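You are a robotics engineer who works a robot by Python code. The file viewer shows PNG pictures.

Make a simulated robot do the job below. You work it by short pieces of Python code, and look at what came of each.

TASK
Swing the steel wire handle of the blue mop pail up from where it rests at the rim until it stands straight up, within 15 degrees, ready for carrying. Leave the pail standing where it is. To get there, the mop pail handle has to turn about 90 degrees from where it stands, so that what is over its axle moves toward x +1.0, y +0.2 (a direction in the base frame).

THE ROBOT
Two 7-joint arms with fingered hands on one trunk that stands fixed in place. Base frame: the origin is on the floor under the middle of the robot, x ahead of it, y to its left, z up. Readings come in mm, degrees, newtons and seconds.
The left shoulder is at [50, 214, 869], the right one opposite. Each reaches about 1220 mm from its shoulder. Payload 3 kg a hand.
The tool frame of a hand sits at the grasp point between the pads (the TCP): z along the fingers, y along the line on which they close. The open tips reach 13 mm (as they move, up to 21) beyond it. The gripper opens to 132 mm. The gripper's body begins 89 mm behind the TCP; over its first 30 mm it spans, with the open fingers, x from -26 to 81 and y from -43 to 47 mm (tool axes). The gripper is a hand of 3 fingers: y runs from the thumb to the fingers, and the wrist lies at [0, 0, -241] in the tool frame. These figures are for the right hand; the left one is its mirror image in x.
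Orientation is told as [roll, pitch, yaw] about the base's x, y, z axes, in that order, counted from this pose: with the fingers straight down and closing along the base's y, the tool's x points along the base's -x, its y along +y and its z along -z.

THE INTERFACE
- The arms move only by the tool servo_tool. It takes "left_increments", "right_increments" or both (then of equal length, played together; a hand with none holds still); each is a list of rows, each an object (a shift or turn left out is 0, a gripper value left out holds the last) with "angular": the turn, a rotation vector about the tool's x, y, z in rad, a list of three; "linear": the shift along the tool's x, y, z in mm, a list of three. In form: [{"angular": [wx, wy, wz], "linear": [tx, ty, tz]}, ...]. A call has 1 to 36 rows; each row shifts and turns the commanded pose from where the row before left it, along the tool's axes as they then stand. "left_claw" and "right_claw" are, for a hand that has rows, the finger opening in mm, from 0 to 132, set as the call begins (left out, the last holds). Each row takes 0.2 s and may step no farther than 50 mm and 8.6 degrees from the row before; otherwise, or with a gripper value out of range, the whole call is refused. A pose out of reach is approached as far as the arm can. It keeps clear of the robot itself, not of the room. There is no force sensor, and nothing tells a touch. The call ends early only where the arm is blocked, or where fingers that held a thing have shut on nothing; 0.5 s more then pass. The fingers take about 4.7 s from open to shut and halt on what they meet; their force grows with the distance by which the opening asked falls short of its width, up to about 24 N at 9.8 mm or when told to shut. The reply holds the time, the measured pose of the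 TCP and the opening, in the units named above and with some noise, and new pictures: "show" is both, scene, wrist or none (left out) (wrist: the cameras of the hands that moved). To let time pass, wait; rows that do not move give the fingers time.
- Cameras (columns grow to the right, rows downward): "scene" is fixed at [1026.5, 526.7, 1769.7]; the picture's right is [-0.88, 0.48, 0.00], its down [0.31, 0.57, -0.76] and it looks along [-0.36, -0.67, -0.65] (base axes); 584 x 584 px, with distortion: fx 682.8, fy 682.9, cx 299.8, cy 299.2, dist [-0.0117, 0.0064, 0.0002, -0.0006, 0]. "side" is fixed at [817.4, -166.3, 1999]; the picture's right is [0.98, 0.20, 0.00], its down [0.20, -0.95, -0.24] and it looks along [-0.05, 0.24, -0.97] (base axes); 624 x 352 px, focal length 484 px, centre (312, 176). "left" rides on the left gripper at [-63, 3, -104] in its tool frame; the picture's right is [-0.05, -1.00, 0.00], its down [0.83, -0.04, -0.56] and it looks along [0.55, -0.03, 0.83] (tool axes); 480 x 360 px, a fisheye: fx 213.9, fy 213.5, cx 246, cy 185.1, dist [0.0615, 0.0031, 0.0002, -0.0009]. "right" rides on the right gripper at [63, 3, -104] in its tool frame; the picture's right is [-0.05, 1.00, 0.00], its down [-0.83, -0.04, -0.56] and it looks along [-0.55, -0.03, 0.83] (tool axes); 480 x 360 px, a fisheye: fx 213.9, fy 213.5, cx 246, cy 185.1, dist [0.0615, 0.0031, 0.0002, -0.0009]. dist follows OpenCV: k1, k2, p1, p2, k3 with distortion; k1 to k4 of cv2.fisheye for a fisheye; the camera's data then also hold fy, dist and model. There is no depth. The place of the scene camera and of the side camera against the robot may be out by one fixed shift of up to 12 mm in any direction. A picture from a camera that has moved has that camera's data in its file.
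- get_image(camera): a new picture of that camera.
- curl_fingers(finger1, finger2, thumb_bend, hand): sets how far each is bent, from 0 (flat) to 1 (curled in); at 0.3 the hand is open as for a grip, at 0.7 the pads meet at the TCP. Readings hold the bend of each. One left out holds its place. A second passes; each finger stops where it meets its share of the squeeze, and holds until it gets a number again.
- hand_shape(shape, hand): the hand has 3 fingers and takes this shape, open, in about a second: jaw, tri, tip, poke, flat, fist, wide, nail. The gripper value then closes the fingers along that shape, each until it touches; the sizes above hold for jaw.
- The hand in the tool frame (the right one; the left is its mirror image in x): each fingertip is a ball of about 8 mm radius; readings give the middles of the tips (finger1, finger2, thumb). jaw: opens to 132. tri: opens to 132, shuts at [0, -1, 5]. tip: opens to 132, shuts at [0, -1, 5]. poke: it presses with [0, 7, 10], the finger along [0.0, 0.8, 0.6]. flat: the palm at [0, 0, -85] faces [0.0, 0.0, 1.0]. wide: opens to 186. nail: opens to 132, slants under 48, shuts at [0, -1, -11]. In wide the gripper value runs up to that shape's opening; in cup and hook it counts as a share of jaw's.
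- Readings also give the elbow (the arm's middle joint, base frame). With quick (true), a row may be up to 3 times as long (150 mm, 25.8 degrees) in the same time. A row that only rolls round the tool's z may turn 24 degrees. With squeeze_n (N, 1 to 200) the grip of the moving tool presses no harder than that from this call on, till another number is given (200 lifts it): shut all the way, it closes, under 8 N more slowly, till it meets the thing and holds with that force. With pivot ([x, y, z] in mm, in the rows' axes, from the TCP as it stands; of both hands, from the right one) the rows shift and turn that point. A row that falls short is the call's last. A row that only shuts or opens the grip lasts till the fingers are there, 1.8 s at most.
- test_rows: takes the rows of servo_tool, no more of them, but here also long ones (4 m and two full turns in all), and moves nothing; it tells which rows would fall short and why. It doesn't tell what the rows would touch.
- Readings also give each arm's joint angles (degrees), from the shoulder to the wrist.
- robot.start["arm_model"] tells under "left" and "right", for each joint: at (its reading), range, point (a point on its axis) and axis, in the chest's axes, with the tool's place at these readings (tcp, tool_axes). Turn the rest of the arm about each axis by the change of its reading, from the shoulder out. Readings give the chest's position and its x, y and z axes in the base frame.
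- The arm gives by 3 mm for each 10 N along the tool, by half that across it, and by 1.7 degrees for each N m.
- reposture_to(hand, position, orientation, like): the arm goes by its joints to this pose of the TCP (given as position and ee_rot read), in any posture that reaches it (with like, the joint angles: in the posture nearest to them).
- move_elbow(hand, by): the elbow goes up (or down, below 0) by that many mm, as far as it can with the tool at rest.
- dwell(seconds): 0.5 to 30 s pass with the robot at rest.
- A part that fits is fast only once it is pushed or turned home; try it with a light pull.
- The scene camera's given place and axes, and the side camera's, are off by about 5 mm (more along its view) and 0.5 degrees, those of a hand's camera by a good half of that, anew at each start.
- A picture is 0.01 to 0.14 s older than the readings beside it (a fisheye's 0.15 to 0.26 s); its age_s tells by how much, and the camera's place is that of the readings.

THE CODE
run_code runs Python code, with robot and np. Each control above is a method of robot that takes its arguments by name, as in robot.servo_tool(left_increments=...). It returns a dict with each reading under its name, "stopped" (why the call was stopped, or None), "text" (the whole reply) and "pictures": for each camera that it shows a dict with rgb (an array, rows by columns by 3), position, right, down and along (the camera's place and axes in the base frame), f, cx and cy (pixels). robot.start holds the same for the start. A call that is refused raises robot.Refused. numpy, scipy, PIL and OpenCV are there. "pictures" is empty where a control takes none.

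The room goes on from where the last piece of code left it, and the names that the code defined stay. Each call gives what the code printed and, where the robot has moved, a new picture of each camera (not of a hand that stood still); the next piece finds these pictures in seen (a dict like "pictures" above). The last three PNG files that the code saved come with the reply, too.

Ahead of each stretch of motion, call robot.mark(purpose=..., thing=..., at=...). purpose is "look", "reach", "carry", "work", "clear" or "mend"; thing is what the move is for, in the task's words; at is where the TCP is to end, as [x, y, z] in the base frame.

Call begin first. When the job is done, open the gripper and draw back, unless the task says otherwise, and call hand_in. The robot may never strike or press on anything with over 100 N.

Request:
begin()

```text
The code runs in /workdir/runs/start0.
clock: 0.0
left_position: [559.2, 212.4, 1159.9]
left_ee_rot: [0.0, -0.1, 0.1]
left_gripper_width: 131.9
left_shape: jaw
left_bend: [0.3, 0.3, 0.3]
left_fingertips: [[-11.6, 73.7, 5.2], [12.1, 73.3, 5.4], [0.2, -75.3, 4.0]]
left_joint angles: [-1.2, 5.9, 0.7, 15.4, -1.4, 33.6, 90.5]
left_elbow: [308.2, 214.3, 1466.5]
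right_position: [559.3, -214.5, 1158.8]
right_ee_rot: [0.1, 0.1, 0.0]
right_gripper_width: 131.7
right_shape: jaw
right_bend: [0.3, 0.3, 0.3]
right_fingertips: [[12.0, 73.9, 4.8], [-12.6, 73.8, 4.6], [0.7, -75.2, 3.8]]
right_joint angles: [0.2, 5.9, -0.1, 15.4, 0.2, 33.6, -90.1]
right_elbow: [307.7, -211.5, 1464.0]
chest position: [0.3, 0.2, 954.4]
chest axes: [[1.0, 0.0, 0.0], [0.0, 1.0, 0.0], [0.0, 0.0, 1.0]]
at 0 s; pictures: scene, right, left, side
```

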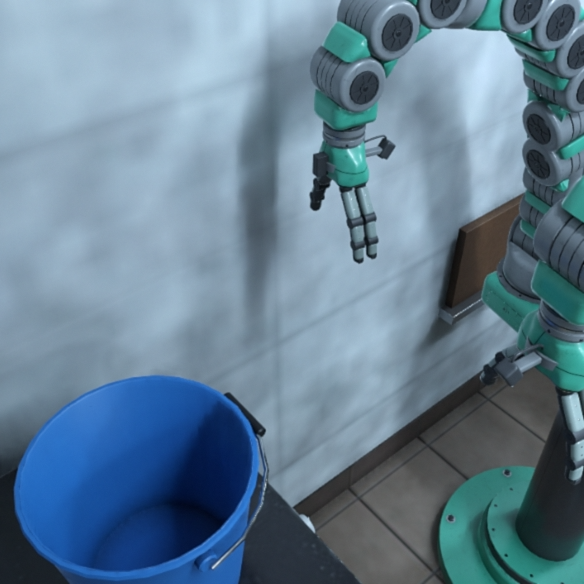

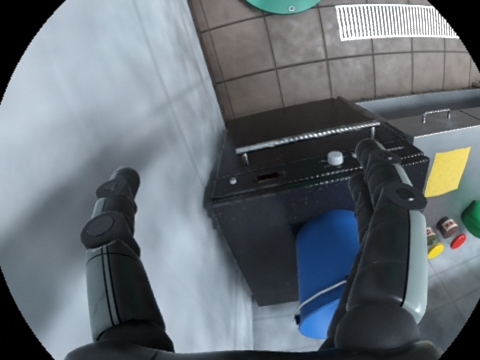

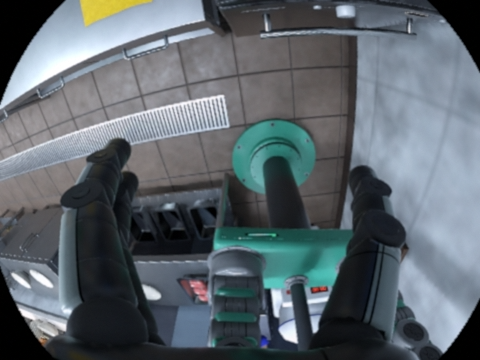

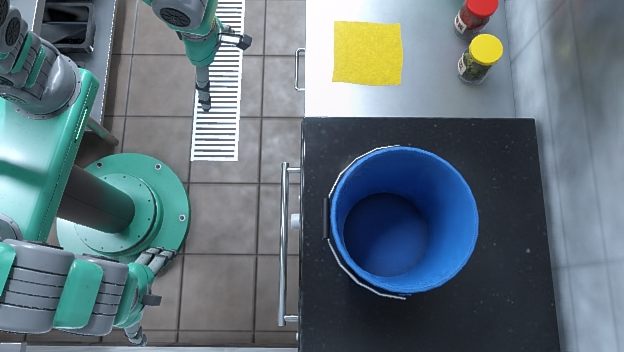

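```python
from PIL import Image
import cv2
S=robot.start
print(S.keys())
for k,v in S['pictures'].items():
    print(k,{a:(b if a!='rgb' else b.shape) for a,b in v.items()})
print(S['arm_model'])
def crop(p,box,sc,name):
    im=Image.fromarray(p['rgb']).crop(box)
    im=im.resize((im.width*sc,im.height*sc),Image.BICUBIC); im.save(name)
P=S['pictures']
crop(P['scene'],(0,354,320,584),4,'a.png')
crop(P['side'],(290,120,510,320),5,'b.png')
crop(P['right'],(240,170,420,360),5,'c.png')
```

```text
dict_keys(['stopped', 'text', 'clock', 'left_position', 'left_ee_rot', 'left_gripper_width', 'left_shape', 'left_bend', 'left_fingertips', 'left_joint angles', 'left_elbow', 'right_position', 'right_ee_rot', 'right_gripper_width', 'right_shape', 'right_bend', 'right_fingertips', 'right_joint angles', 'right_elbow', 'chest position', 'chest axes', 'pictures', 'arm_model'])
scene {'position': array([1026.5,  526.7, 1769.7]), 'right': array([-0.8783,  0.4782,  0.    ]), 'down': array([ 0.3121,  0.5732, -0.7576]), 'along': array([-0.3623, -0.6654, -0.6527]), 'f': 682.8, 'cx': 299.8, 'cy': 299.2, 'fy': 682.9, 'dist': array([-0.0117,  0.0064,  0.0002, -0.0006,  0.    ]), 'model': 'radial', 'age_s': 0.135, 'rgb': (584, 584, 3)}
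right {'position': array([ 494.9, -209.7, 1263. ]), 'right': array([ 5.330e-02,  9.985e-01, -4.000e-04]), 'down': array([ 0.8293, -0.0441,  0.557 ]), 'along': array([ 0.5562, -0.03  , -0.8305]), 'f': 213.9, 'cx': 246.0, 'cy': 185.1, 'fy': 213.5, 'dist': array([ 0.0615,  0.0031,  0.0002, -0.0009]), 'model': 'fisheye', 'age_s': 0.227, 'rgb': (360, 480, 3)}
left {'position': array([ 622.1,  215.5, 1262.7]), 'right': array([ 0.0506, -0.9987, -0.0019]), 'down': array([-0.8306, -0.0431,  0.5553]), 'along': array([-0.5546, -0.0266, -0.8317]), 'f': 213.9, 'cx': 246.0, 'cy': 185.1, 'fy': 213.5, 'dist': array([ 0.0615,  0.0031,  0.0002, -0.0009]), 'model': 'fisheye', 'age_s': 0.172, 'rgb': (360, 480, 3)}
side {'position': array([ 817.4, -166.3, 1999. ]), 'right': array([0.9788, 0.2049, 0.    ]), 'down': array([ 0.1987, -0.9494, -0.2431]), 'along': array([-0.0498,  0.238 , -0.97  ]), 'f': 483.6, 'cx': 312.0, 'cy': 176.0, 'age_s': 0.123, 'rgb': (352, 624, 3)}
{'left': {'at': [-1.18, 5.9, 0.7, 15.4, -1.37, 33.57, 90.5], 'range': [[-141.0, 141.0], [-24.0, 37.0], [-36.0, 36.0], [-17.0, 37.0], [-164.0, 164.0], [-39.0, 39.0], [-172.0, 172.0]], 'point': [[50.0, 213.8, -85.0], [73.3, 213.3, 149.5], [119.4, 213.3, 293.9], [308.6, 215.9, 512.9], [383.1, 215.3, 527.0], [559.1, 213.8, 446.6], [559.0, 213.8, 386.6]], 'axis': [[0.0, 0.0, 1.0], [0.0616, 2.9994, 0.0], [-1.9049, 0.0392, 0.6082], [0.0523, 3.9986, -0.0936], [-0.9826, 0.0085, -0.1856], [0.0259, 2.9999, 0.0003], [0.0001, -0.0001, 1.0]], 'slides': [False, False, False, False, False, False, False], 'tcp': [559.0, 213.8, 205.2], 'tool_axes': [[-1.0, -0.0001, 0.0001], [-0.0001, 1.0, 0.0001], [-0.0001, 0.0001, -1.0]]}, 'right': {'at': [0.21, 5.9, -0.12, 15.4, 0.24, 33.56, -90.09], 'range': [[-141.0, 141.0], [-24.0, 37.0], [-36.0, 36.0], [-17.0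, 37.0], [-164.0, 164.0], [-39.0, 39.0], [-172.0, 172.0]], 'point': [[50.0, -213.7, -85.0], [73.3, -213.8, 149.5], [119.4, -213.8, 293.9], [308.6, -213.4, 513.0], [383.0, -213.5, 527.0], [559.0, -213.8, 446.6], [559.0, -213.8, 386.6]], 'axis': [[0.0, 0.0, -1.0], [0.0109, 3.0, 0.0], [1.9052, -0.0069, -0.6083], [0.0094, 4.0, -0.0161], [0.9826, -0.0016, 0.1855], [0.0048, 3.0, 0.0001], [0.0002, 0.0, -1.0]], 'slides': [False, False, False, False, False, False, False], 'tcp': [559.1, -213.8, 205.3], 'tool_axes': [[-1.0, 0.0001, -0.0002], [0.0001, 1.0, 0.0], [0.0002, 0.0, -1.0]]}}
at 0 s; pictures: a.png, b.png, c.png
```

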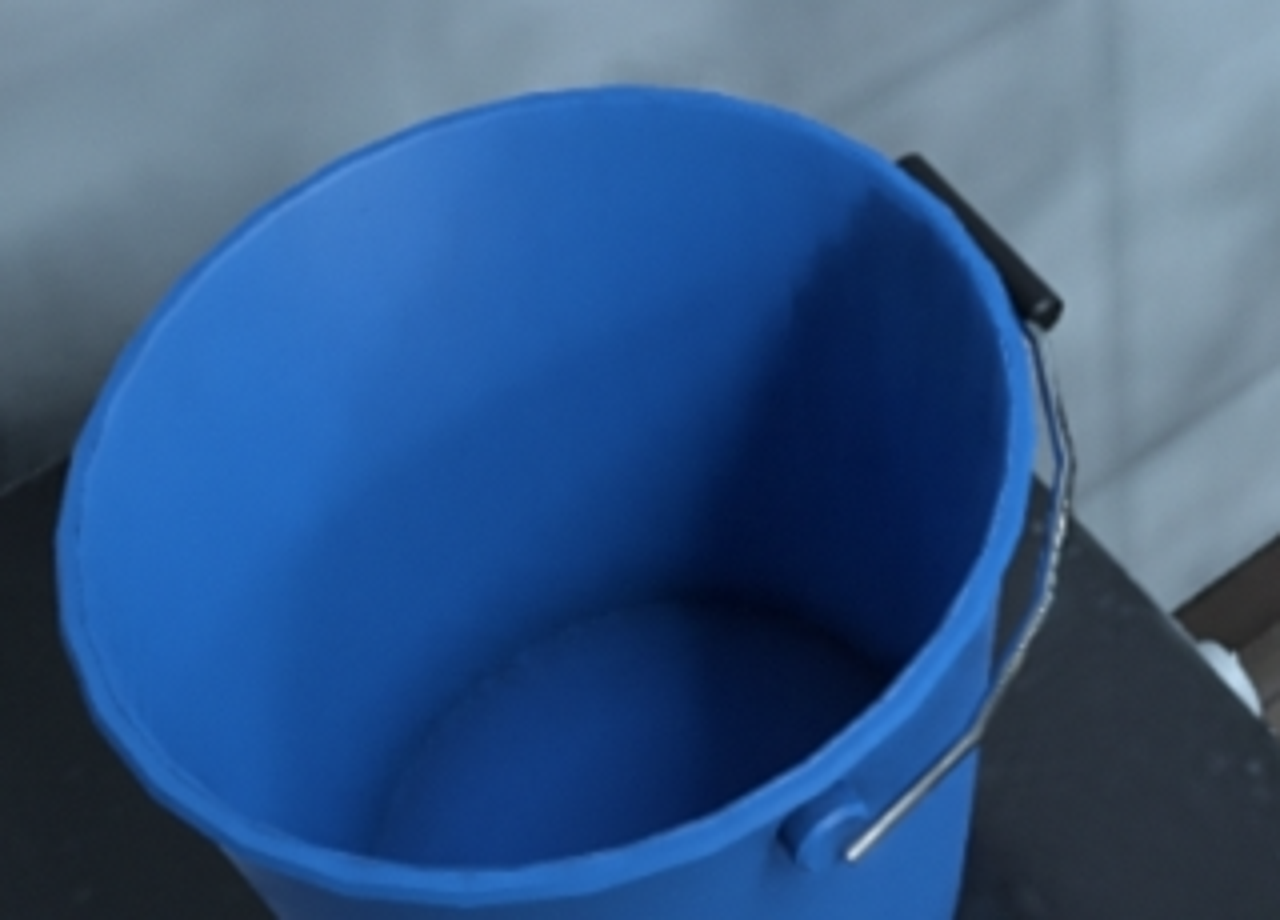

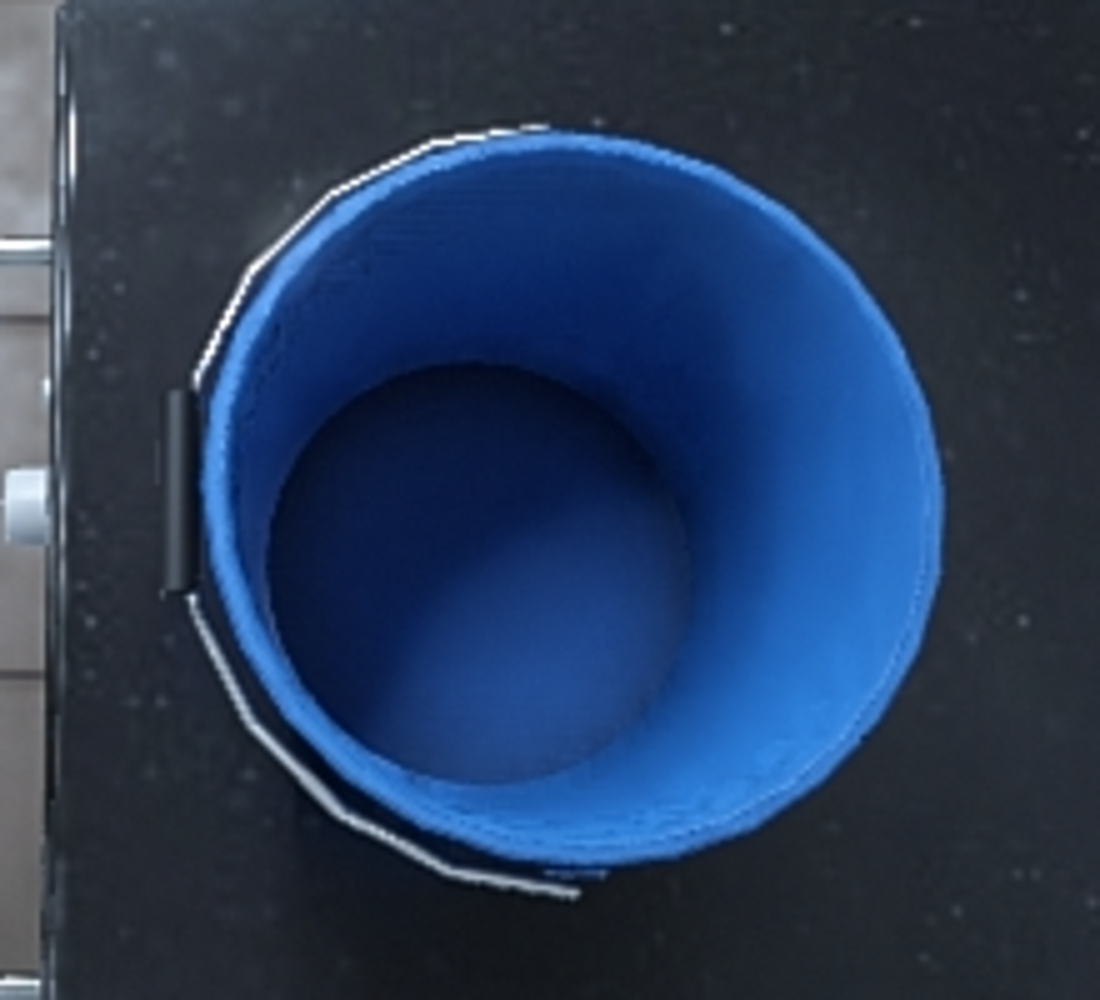

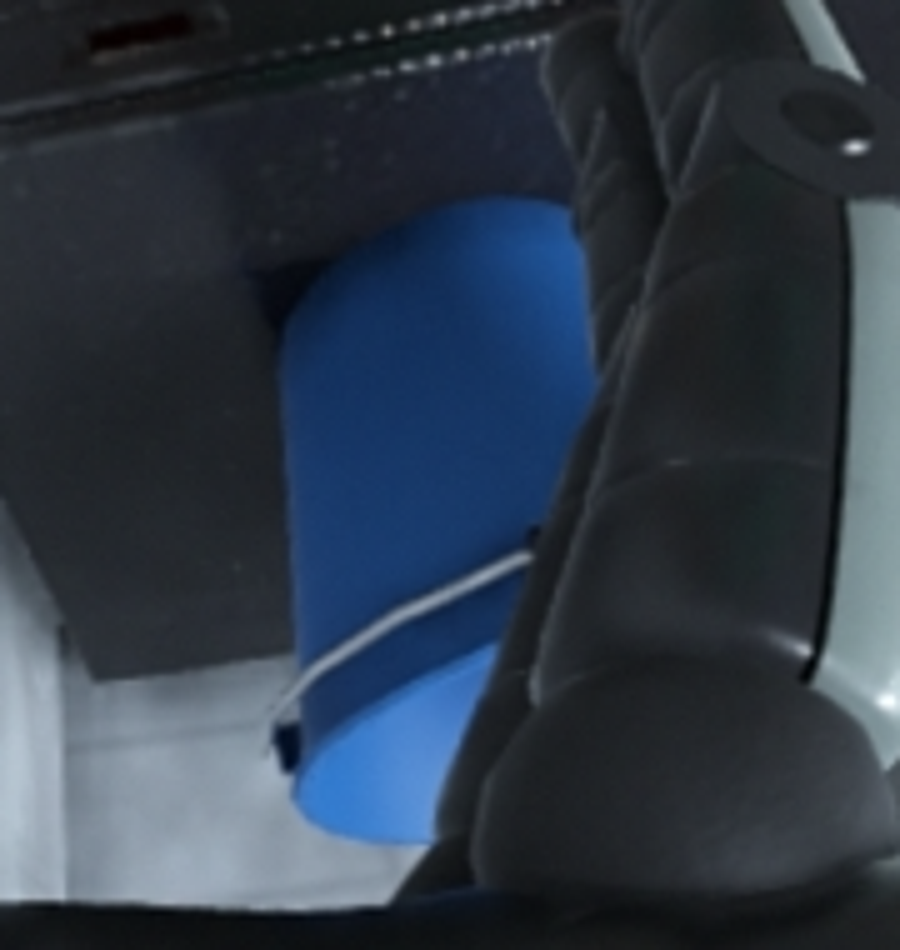

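```python
def ray(p,u,v):
    K=np.array([[p['f'],0,p['cx']],[0,p.get('fy',p['f']),p['cy']],[0,0,1.]])
    pt=np.array([[[u,v]]],float)
    if p.get('model')=='fisheye': x,y=cv2.fisheye.undistortPoints(pt,K,np.array(p['dist'],float))[0,0]
    elif 'dist' in p: x,y=cv2.undistortPoints(pt,K,np.array(p['dist'],float))[0,0]
    else: x,y=(u-p['cx'])/p['f'],(v-p['cy'])/p['f']
    d=x*p['right']+y*p['down']+p['along']
    return np.array(p['position'],float),d/np.linalg.norm(d)
def proj(p,X):
    X=np.atleast_2d(np.array(X,float))
    Rm=np.array([p['right'],p['down'],p['along']]); c=(X-p['position'])@Rm.T
    K=np.array([[p['f'],0,p['cx']],[0,p.get('fy',p['f']),p['cy']],[0,0,1.]])
    if p.get('model')=='fisheye':
        r=np.hypot(c[:,0],c[:,1]); th=np.arctan2(r,c[:,2]); k=p['dist']
        td=th*(1+k[0]*th**2+k[1]*th**4+k[2]*th**6+k[3]*th**8)
        return np.c_[K[0,0]*td*c[:,0]/r+K[0,2],K[1,1]*td*c[:,1]/r+K[1,2]]
    return cv2.projectPoints(c,np.zeros(3),np.zeros(3),K,np.array(p.get('dist',np.zeros(5)),float))[0][:,0]
def tri(*rs):
    A=np.zeros((3,3));b=np.zeros(3)
    for o,d in rs:
        M=np.eye(3)-np.outer(d,d);A+=M;b+=M@o
    X=np.linalg.solve(A,b)
    return X.round(1),[round(float(np.linalg.norm(np.cross(X-o,d))),1) for o,d in rs]
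sc=lambda u,v:ray(P['scene'],u/4-.5,354+v/4-.5)
sd=lambda u,v:ray(P['side'],290+u/5-.5,120+v/5-.5)
rr=lambda u,v:ray(P['right'],240+u/5-.5,170+v/5-.5)
print('grip +y',tri(sc(1046,312),sd(181,390)))
print('grip -y',tri(sc(908,168),sd(181,592)))
print('end +y',tri(sc(850,857),sd(548,128)))
print('end -y',tri(rr(266,750),sd(578,893)))
print('k1',tri(sc(975,738),sd(435,143)))
print('k2',tri(sc(1047,600),sd(332,193)))
print('k3',tri(sc(1068,465),sd(250,272)))
print('wire to grip -y',tri(rr(530,555),sd(190,595)))
from scipy.optimize import least_squares
rim_sc=[(58,560),(75,440),(160,305),(250,215),(340,158),(430,118),(530,93),(630,85),(720,93),(810,120),(890,160),(960,225),(1010,300),(1035,400),(1030,490),(1003,570)]
rim_sd=[(201,480),(213,390),(245,305),(720,170),(640,140),(795,215),(855,275),(900,340),(930,410),(944,490),(940,575),(915,660),(878,725),(820,785),(750,830),(670,858),(590,868),(500,860),(420,830),(345,785),(280,720),(235,640),(210,560)]
def res(q):
    o=[]
    for f,L in((sc,rim_sc),(sd,rim_sd)):
        for u,v in L:
            a,d=f(u,v);X=a+d*(q[2]-a[2])/d[2];o.append(np.hypot(X[0]-q[0],X[1]-q[1])-q[3])
    return o
r=least_squares(res,[930,0,1100,140]);print(r.x,np.round(r.fun,1))
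for cam in('scene','side'):
    for h in('left','right'):
        pos=np.array(S[h+'_position']);T=np.array(S[h+'_fingertips'])*[-1,1,-1]+pos
        print(cam,h,proj(P[cam],T).round(1).tolist())
crop(P['scene'],(290,170,410,280),8,'a.png')
crop(P['side'],(110,230,200,352),8,'b.png')
```

```text
grip +y (array([ 806.5,   22.8, 1076.3]), [1.6, 1.6])
grip -y (array([ 821.2,  -53.8, 1076.1]), [0.8, 0.8])
end +y (array([ 930.9,  159.2, 1070.8]), [2.9, 2.9])
end -y (array([ 985.3, -131.9, 1081.4]), [0.8, 0.8])
k1 (array([ 887. ,  143.6, 1071.3]), [2.4, 2.4])
k2 (array([ 850.3,  114.3, 1072.1]), [2.4, 2.4])
k3 (array([ 824.3,   75.6, 1072.5]), [2.3, 2.3])
wire to grip -y (array([ 824. ,  -54.7, 1082.5]), [0.0, 0.0])
[ 958.55568062   11.28442194 1099.53411079  139.21906283] [ 4.4  5.4  2.4  2.6  1.7  1.5  0.4 -0.7 -1.7 -3.3 -3.1 -3.8 -2.5 -1.5
 -0.4 -0.   2.1  2.5  3.9  0.5  1.9  0.3 -0.7 -0.8 -0.8 -1.6 -2.  -2.2
 -2.2 -2.6 -2.6 -2.3 -1.6 -0.1  0.1  1.4  2.2  1.5  1.4]
scene left [[567.0, 473.4], [582.8, 464.3], [484.2, 378.0]]
scene right [[367.9, 255.3], [353.9, 259.9], [312.4, 208.3]]
side left [[235.4, 35.3], [223.6, 33.2], [209.8, 104.0]]
side right [[162.7, 249.4], [176.3, 252.4], [144.0, 339.3]]
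at 0 s; pictures: a.png, b.png
```

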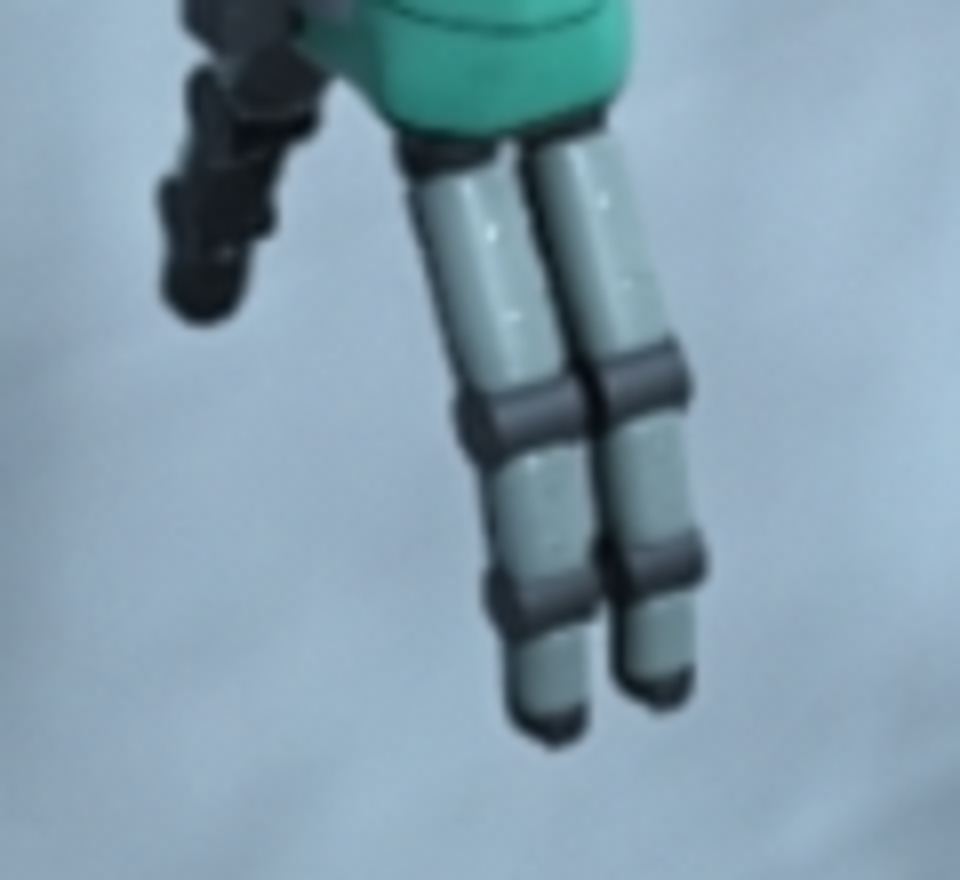

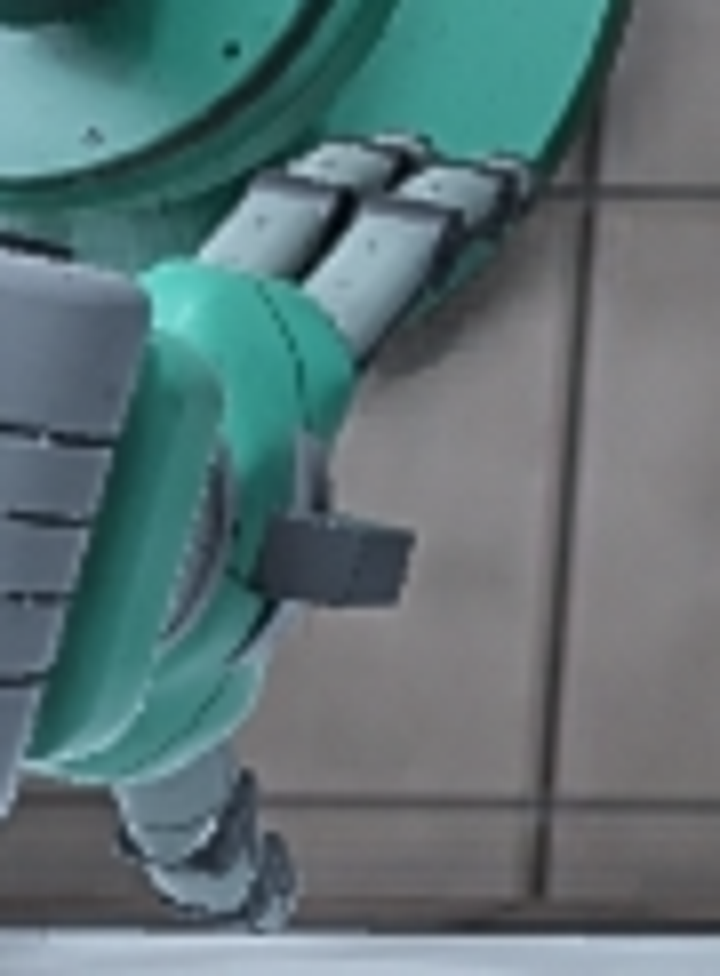

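```python
from scipy.spatial.transform import Rotation as Ro, Slerp
R0=np.diag([-1.,1,-1])
def Rof(e): return Ro.from_euler('xyz',e,degrees=True).as_matrix()@R0
def eof(R): return Ro.from_matrix(R@R0.T).as_euler('xyz',degrees=True)
yaw=np.radians(10.8)
U=np.array([np.cos(yaw),np.sin(yaw),0]);A=np.array([-np.sin(yaw),np.cos(yaw),0]);Z=np.array([0,0,1.])
def Rp(p):
    p=np.radians(p);z=U*np.cos(p)-Z*np.sin(p);y=U*np.sin(p)+Z*np.cos(p);return np.c_[np.cross(y,z),y,z]
def rows(p0,Ra,poses):
    o=[]
    for p,R in poses:
        o.append({'linear':(Ra.T@(p-p0)).tolist(),'angular':Ro.from_matrix(Ra.T@R).as_rotvec().tolist()});p0,Ra=p,R
    return o
def line(p0,Ra,p1,Rb,n):
    sl=Slerp([0,1],Ro.from_matrix([Ra,Rb]));o=[]
    for i in range(1,n+1):
        t=i/n;s=t*t*(3-2*t);o.append((p0+(p1-p0)*s,sl(s).as_matrix()))
    return o
G=np.array([819.,-15,1075]);C=G+148*U
p0=np.array(S['right_position']);Ra=Rof(S['right_ee_rot'])
pre=G-55*U
L=line(p0,Ra,pre,Rp(0),24)
print(robot.test_rows(right_increments=rows(p0,Ra,L))['text'])
for pe in (35,45,55,65):
    L2=line(p0,Ra,pre,Rp(0),8)+[(G,Rp(0))]+[(C-148*U*np.cos(t)+148*Z*np.sin(t),Rp(pe*t/(np.pi/2))) for t in np.linspace(0,np.pi/2,10)[1:]]
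    L2.append((L2[-1][0]-70*L2[-1][1][:,2],L2[-1][1]))
    print(pe,robot.test_rows(right_increments=rows(p0,Ra,L2)))
print('box',tri(ray(P['scene'],320,165),ray(P['side'],152,300)))
crop(P['scene'],(460,330,584,500),6,'a.png')
crop(P['side'],(170,0,270,125),8,'b.png')
crop(P['scene'],(290,90,420,230),7,'c.png')
```

```text
every row is in reach
right fingertips at the last pose, as now bent (base frame): [[767.0, -12.0, 1149.0], [772.0, -36.0, 1149.0], [769.0, -24.0, 1000.0]]
35 {'stopped': None, 'text': 'every row is in reach\nright fingertips at the last pose, as now bent (base frame): [[951.0, 23.0, 1322.0], [956.0, 0.0, 1322.0], [869.0, -5.0, 1200.0]]', 'every row is in reach': '', 'right fingertips at the last pose, as now bent (base frame)': [[951.0, 23.0, 1322.0], [956.0, 0.0, 1322.0], [869.0, -5.0, 1200.0]], 'pictures': {}}
45 {'stopped': None, 'text': "right hand would fall short: row 18, 19 (row 18: the arm can't take that pose from this posture; short by 23.0 mm and 4.0 degrees; no clear posture reaches the last pose from here; it does with the tool turned by [9.0, -9.0, 8.0] degrees about the base axes)\nright fingertips at the last pose, as now bent (base frame): [[968.0, 27.0, 1322.0], [972.0, 3.0, 1322.0], [866.0, -5.0, 1217.0]]", 'right hand would fall short': "row 18, 19 (row 18: the arm can't take that pose from this posture; short by 23.0 mm and 4.0 degrees; no clear posture reaches the last pose from here; it does with the tool turned by [9.0, -9.0, 8.0] degrees about the base axes)", 'right fingertips at the last pose, as now bent (base frame)': [[968.0, 27.0, 1322.0], [972.0, 3.0, 1322.0], [866.0, -5.0, 1217.0]], 'pictures': {}}
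55 {'stopped': None, 'text': "right hand would fall short: row 17, 18, 19 (row 17: the arm can't take that pose from this posture; short by 18.0 mm and 4.0 degrees; no clear posture reaches the last pose from here; it does with the tool turned by [21.0, -18.0, 12.0] degrees about the base axes)\nright fingertips at the last pose, as now bent (base frame): [[985.0, 30.0, 1320.0], [989.0, 6.0, 1320.0], [867.0, -5.0, 1235.0]]", 'right hand would fall short': "row 17, 18, 19 (row 17: the arm can't take that pose from this posture; short by 18.0 mm and 4.0 degrees; no clear posture reaches the last pose from here; it does with the tool turned by [21.0, -18.0, 12.0] degrees about the base axes)", 'right fingertips at the last pose, as now bent (base frame)': [[985.0, 30.0, 1320.0], [989.0, 6.0, 1320.0], [867.0, -5.0, 1235.0]], 'pictures': {}}
65 {'stopped': None, 'text': "right hand would fall short: row 16, 17, 18, 19 (row 16: the arm can't take that pose from this posture; short by 10.0 mm and 2.0 degrees; no clear posture reaches the last pose from here; it does with the tool turned by [6.0, -29.0, 0.0] degrees about the base axes)\nright fingertips at the last pose, as now bent (base frame): [[1001.0, 33.0, 1314.0], [1005.0, 9.0, 1314.0], [870.0, -4.0, 1252.0]]", 'right hand would fall short': "row 16, 17, 18, 19 (row 16: the arm can't take that pose from this posture; short by 10.0 mm and 2.0 degrees; no clear posture reaches the last pose from here; it does with the tool turned by [6.0, -29.0, 0.0] degrees about the base axes)", 'right fingertips at the last pose, as now bent (base frame)': [[1001.0, 33.0, 1314.0], [1005.0, 9.0, 1314.0], [870.0, -4.0, 1252.0]], 'pictures': {}}
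box (array([ 590.8, -216.7, 1279.5]), [1.7, 1.7])
at 0 s; pictures: scene, side, a.png, b.png, c.png
```

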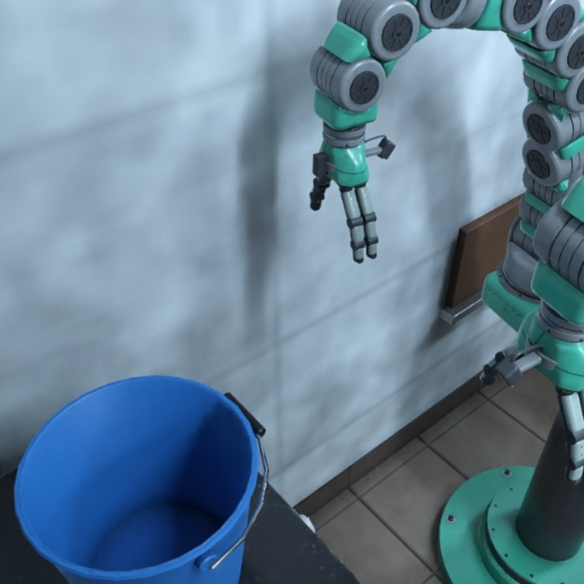

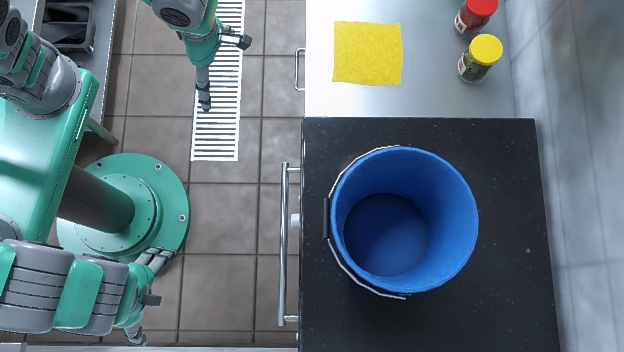

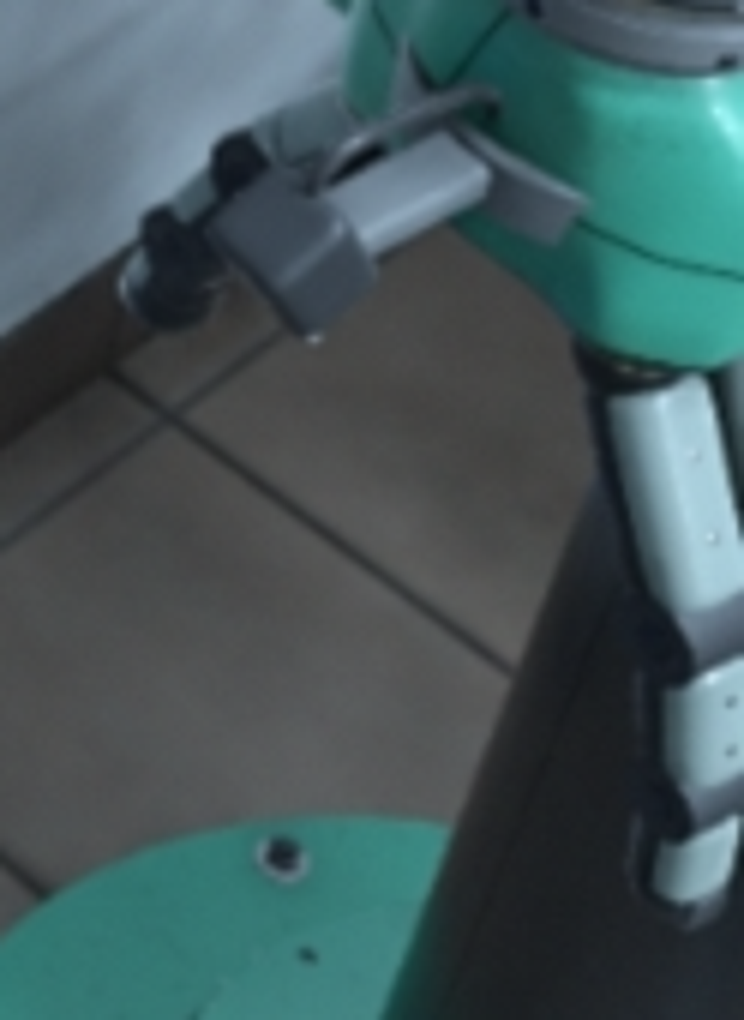

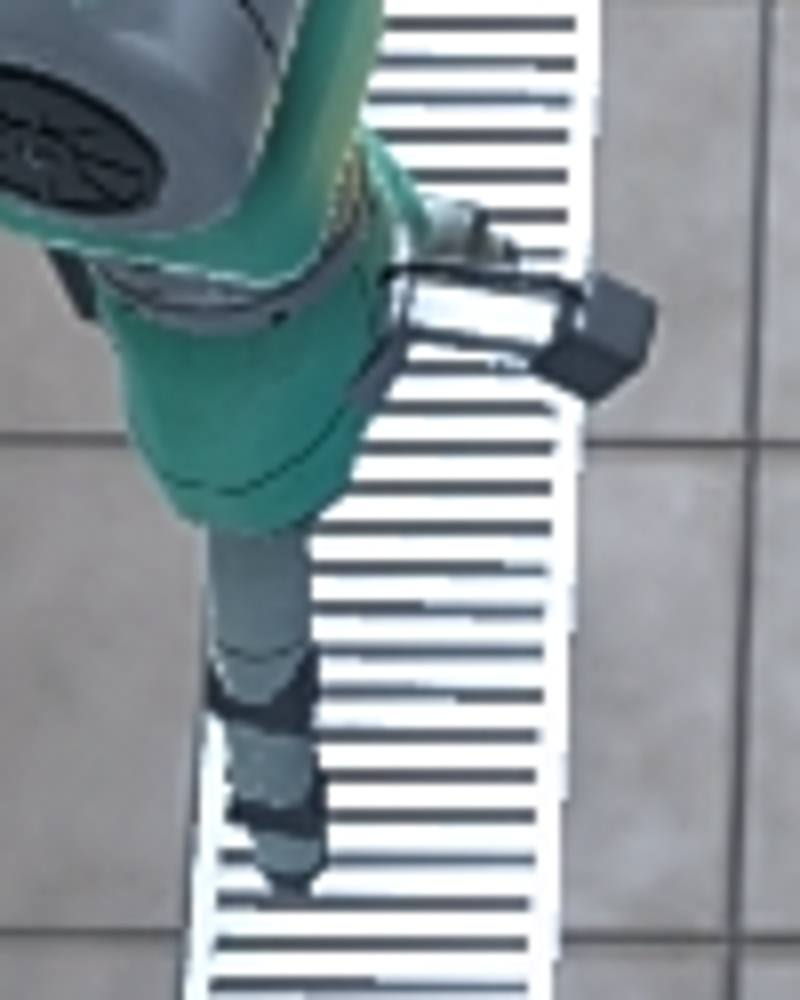

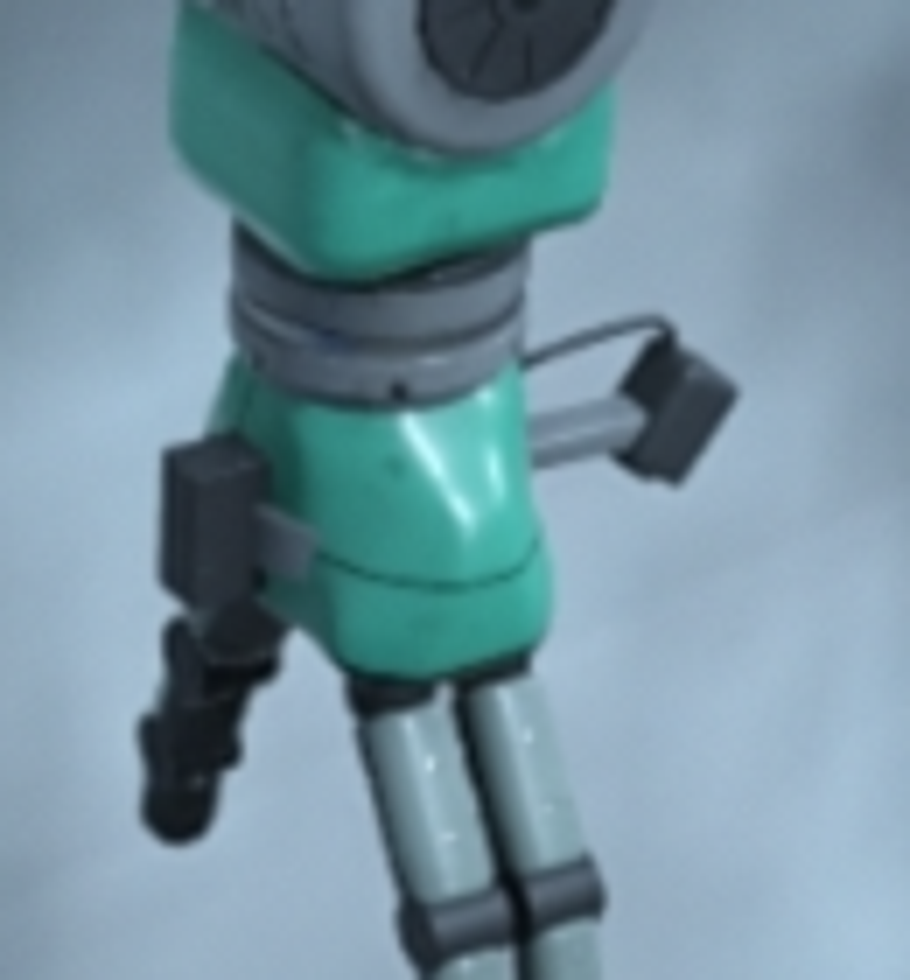

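```python
pre=G-45*U
robot.mark(purpose='reach',thing='mop pail handle',at=pre.round().tolist())
L=line(p0,Ra,pre,Rp(0),23)
r=robot.servo_tool(right_increments=rows(p0,Ra,L),right_claw=36,show='both')
print(r['text'])
cmd=(pre,Rp(0))
Q={c:robot.get_image(camera=c) for c in('scene','side','right')}
print(Q['right'].keys())
Q={c:Q[c]['pictures'][c] for c in Q}
crop(Q['scene'],(180,330,380,530),5,'a.png')
crop(Q['side'],(250,170,370,270),9,'b.png')
crop(Q['right'],(120,60,360,300),4,'c.png')
```

```text
clock: 5.1
left_position: [559.3, 212.4, 1159.9]
left_ee_rot: [0.0, -0.1, 0.1]
left_gripper_width: 131.9
left_shape: jaw
left_bend: [0.3, 0.3, 0.3]
left_fingertips: [[-11.6, 73.7, 5.2], [12.1, 73.3, 5.4], [0.2, -75.3, 4.0]]
left_joint angles: [-1.2, 5.9, 0.7, 15.4, -1.4, 33.6, 90.5]
left_elbow: [308.2, 214.3, 1466.5]
right_position: [774.9, -21.3, 1074.6]
right_ee_rot: [90.2, -0.1, -79.1]
right_gripper_width: 34.7
right_shape: jaw
right_bend: [0.59, 0.59, 0.59]
right_fingertips: [[11.9, 25.7, 4.6], [-12.0, 26.1, 5.2], [0.2, -27.3, 3.8]]
right_joint angles: [-24.1, 8.6, 30.9, 32.9, -16.8, -22.4, -48.7]
right_elbow: [390.2, -258.7, 1217.2]
right joints allow a turn about the tool's z of: [220.0, -220.0]
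chest position: [0.3, 0.2, 954.4]
chest axes: [[1.0, 0.0, 0.0], [0.0, 1.0, 0.0], [0.0, 0.0, 1.0]]
dict_keys(['stopped', 'text', 'taken', 'pictures'])
at 5 s; pictures: scene, right, side, a.png, b.png, c.png
```

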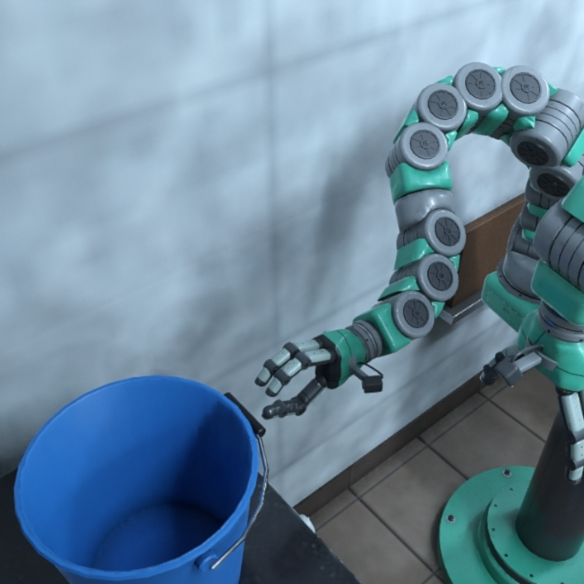

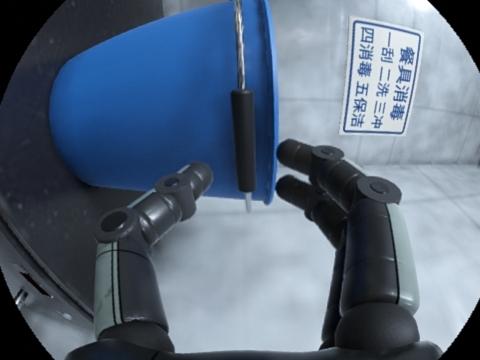

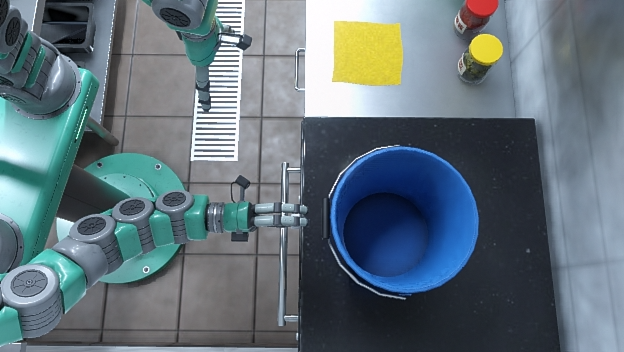

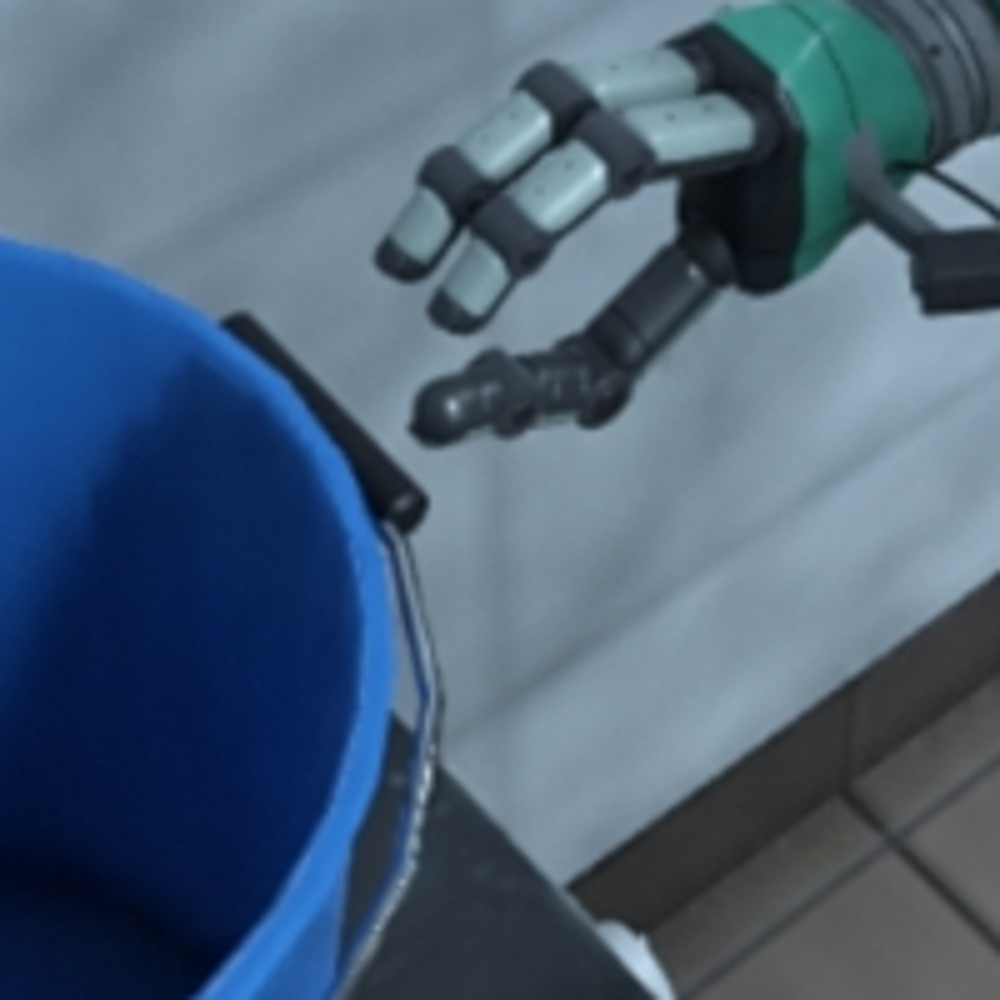

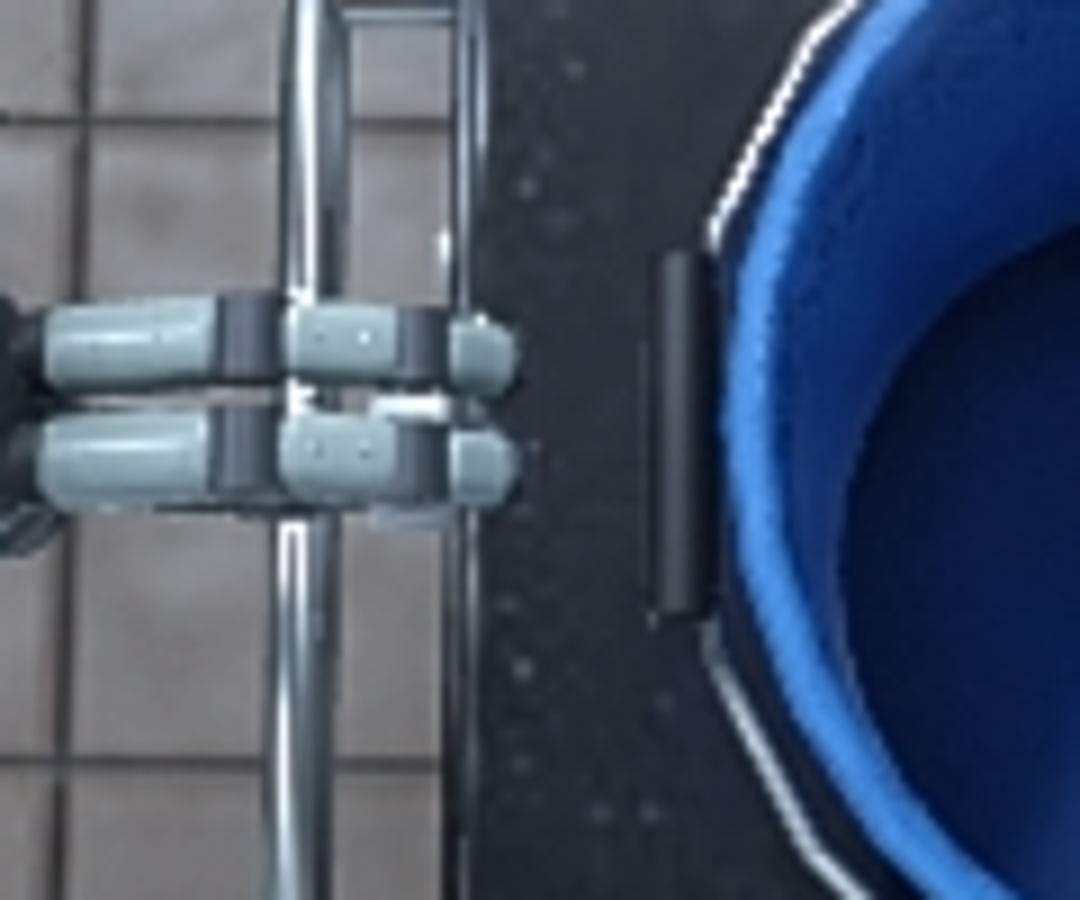

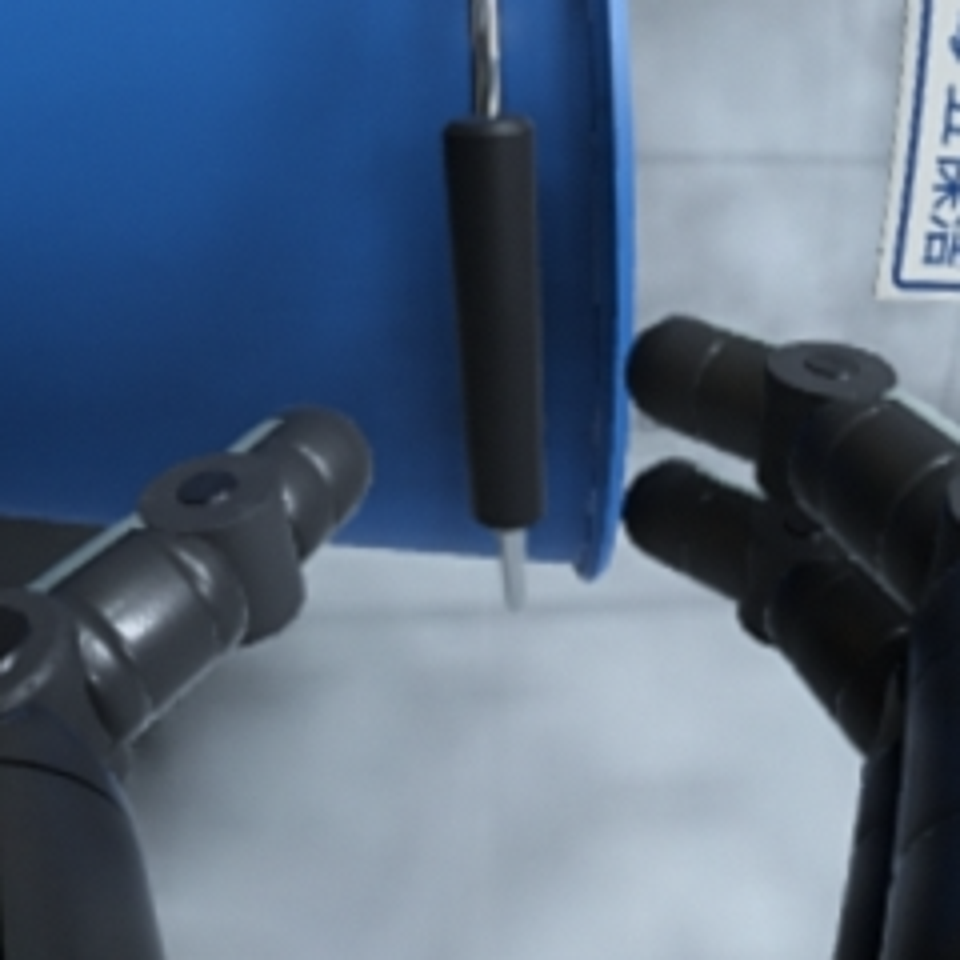

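```python
def tips(r,h='right'):
    return np.array(r[h+'_fingertips'])@Rof(r[h+'_ee_rot']).T+np.array(r[h+'_position'])
T1=tips(r);T0=tips(S);TL=tips(S,'left')
cs=lambda u,v:(180+u/5-.5,330+v/5-.5)
cd=lambda u,v:(250+u/9-.5,170+v/9-.5)
cr=lambda u,v:(120+u/4-.5,60+v/4-.5)
print(T1)
print('scene',proj(Q['scene'],T1).round(1).tolist(),[cs(458,306),cs(404,254),cs(441,416)])
print('side',proj(Q['side'],T1).round(1).tolist(),[cd(490,358),cd(490,467)])
print('right',proj(Q['right'],T1).round(1).tolist(),[cr(685,372),cr(677,513),cr(315,462)])
print(tri(ray(Q['right'],*cr(490,134)),ray(Q['side'],*cd(682,250))))
print(tri(ray(Q['right'],*cr(509,512)),ray(Q['side'],*cd(682,615))))
g=Q['side']['rgb'].astype(int)
print(g[205:230,318:338].mean(0).round().astype(int).tolist())
print(g[220:224,298:312].mean(0).round().astype(int).tolist())
crop(Q['right'],(30,0,330,230),4,'c.png')
```

```text
[[ 777.07017184   -8.71776613 1100.29509185]
 [ 782.17721391  -32.07266195 1100.73889654]
 [ 778.69618237  -20.41379527 1047.31312329]]
scene [[271.2, 393.8], [259.7, 383.1], [267.3, 414.6]] [(271.1, 390.7), (260.3, 380.3), (267.7, 412.7)]
side [[308.2, 208.3], [308.3, 220.9], [308.0, 218.9]] [(303.94444444444446, 209.27777777777777), (303.94444444444446, 221.38888888888889)]
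right [[288.2, 148.5], [286.7, 182.9], [199.0, 171.0]] [(290.75, 152.5), (288.75, 187.75), (198.25, 175.0)]
(array([ 804. ,   23.8, 1075. ]), [0.1, 0.1])
(array([ 820.2,  -52.2, 1074.3]), [1.3, 1.3])
[[44, 49, 60], [43, 49, 60], [43, 49, 60], [51, 57, 67], [33, 39, 49], [49, 56, 67], [76, 84, 96], [76, 84, 96], [49, 56, 68], [27, 33, 44], [13, 20, 33], [7, 20, 42], [30, 58, 100], [56, 105, 170], [74, 138, 217], [82, 150, 232], [79, 144, 224], [47, 104, 180], [21, 67, 135], [8, 45, 107]]
[[46, 58, 71], [53, 69, 81], [162, 184, 195], [121, 145, 158], [116, 140, 154], [118, 143, 156], [120, 144, 157], [130, 153, 165], [105, 124, 137], [64, 78, 90], [43, 54, 67], [49, 57, 70], [38, 45, 56], [46, 50, 62]]
at 5 s; pictures: c.png
```

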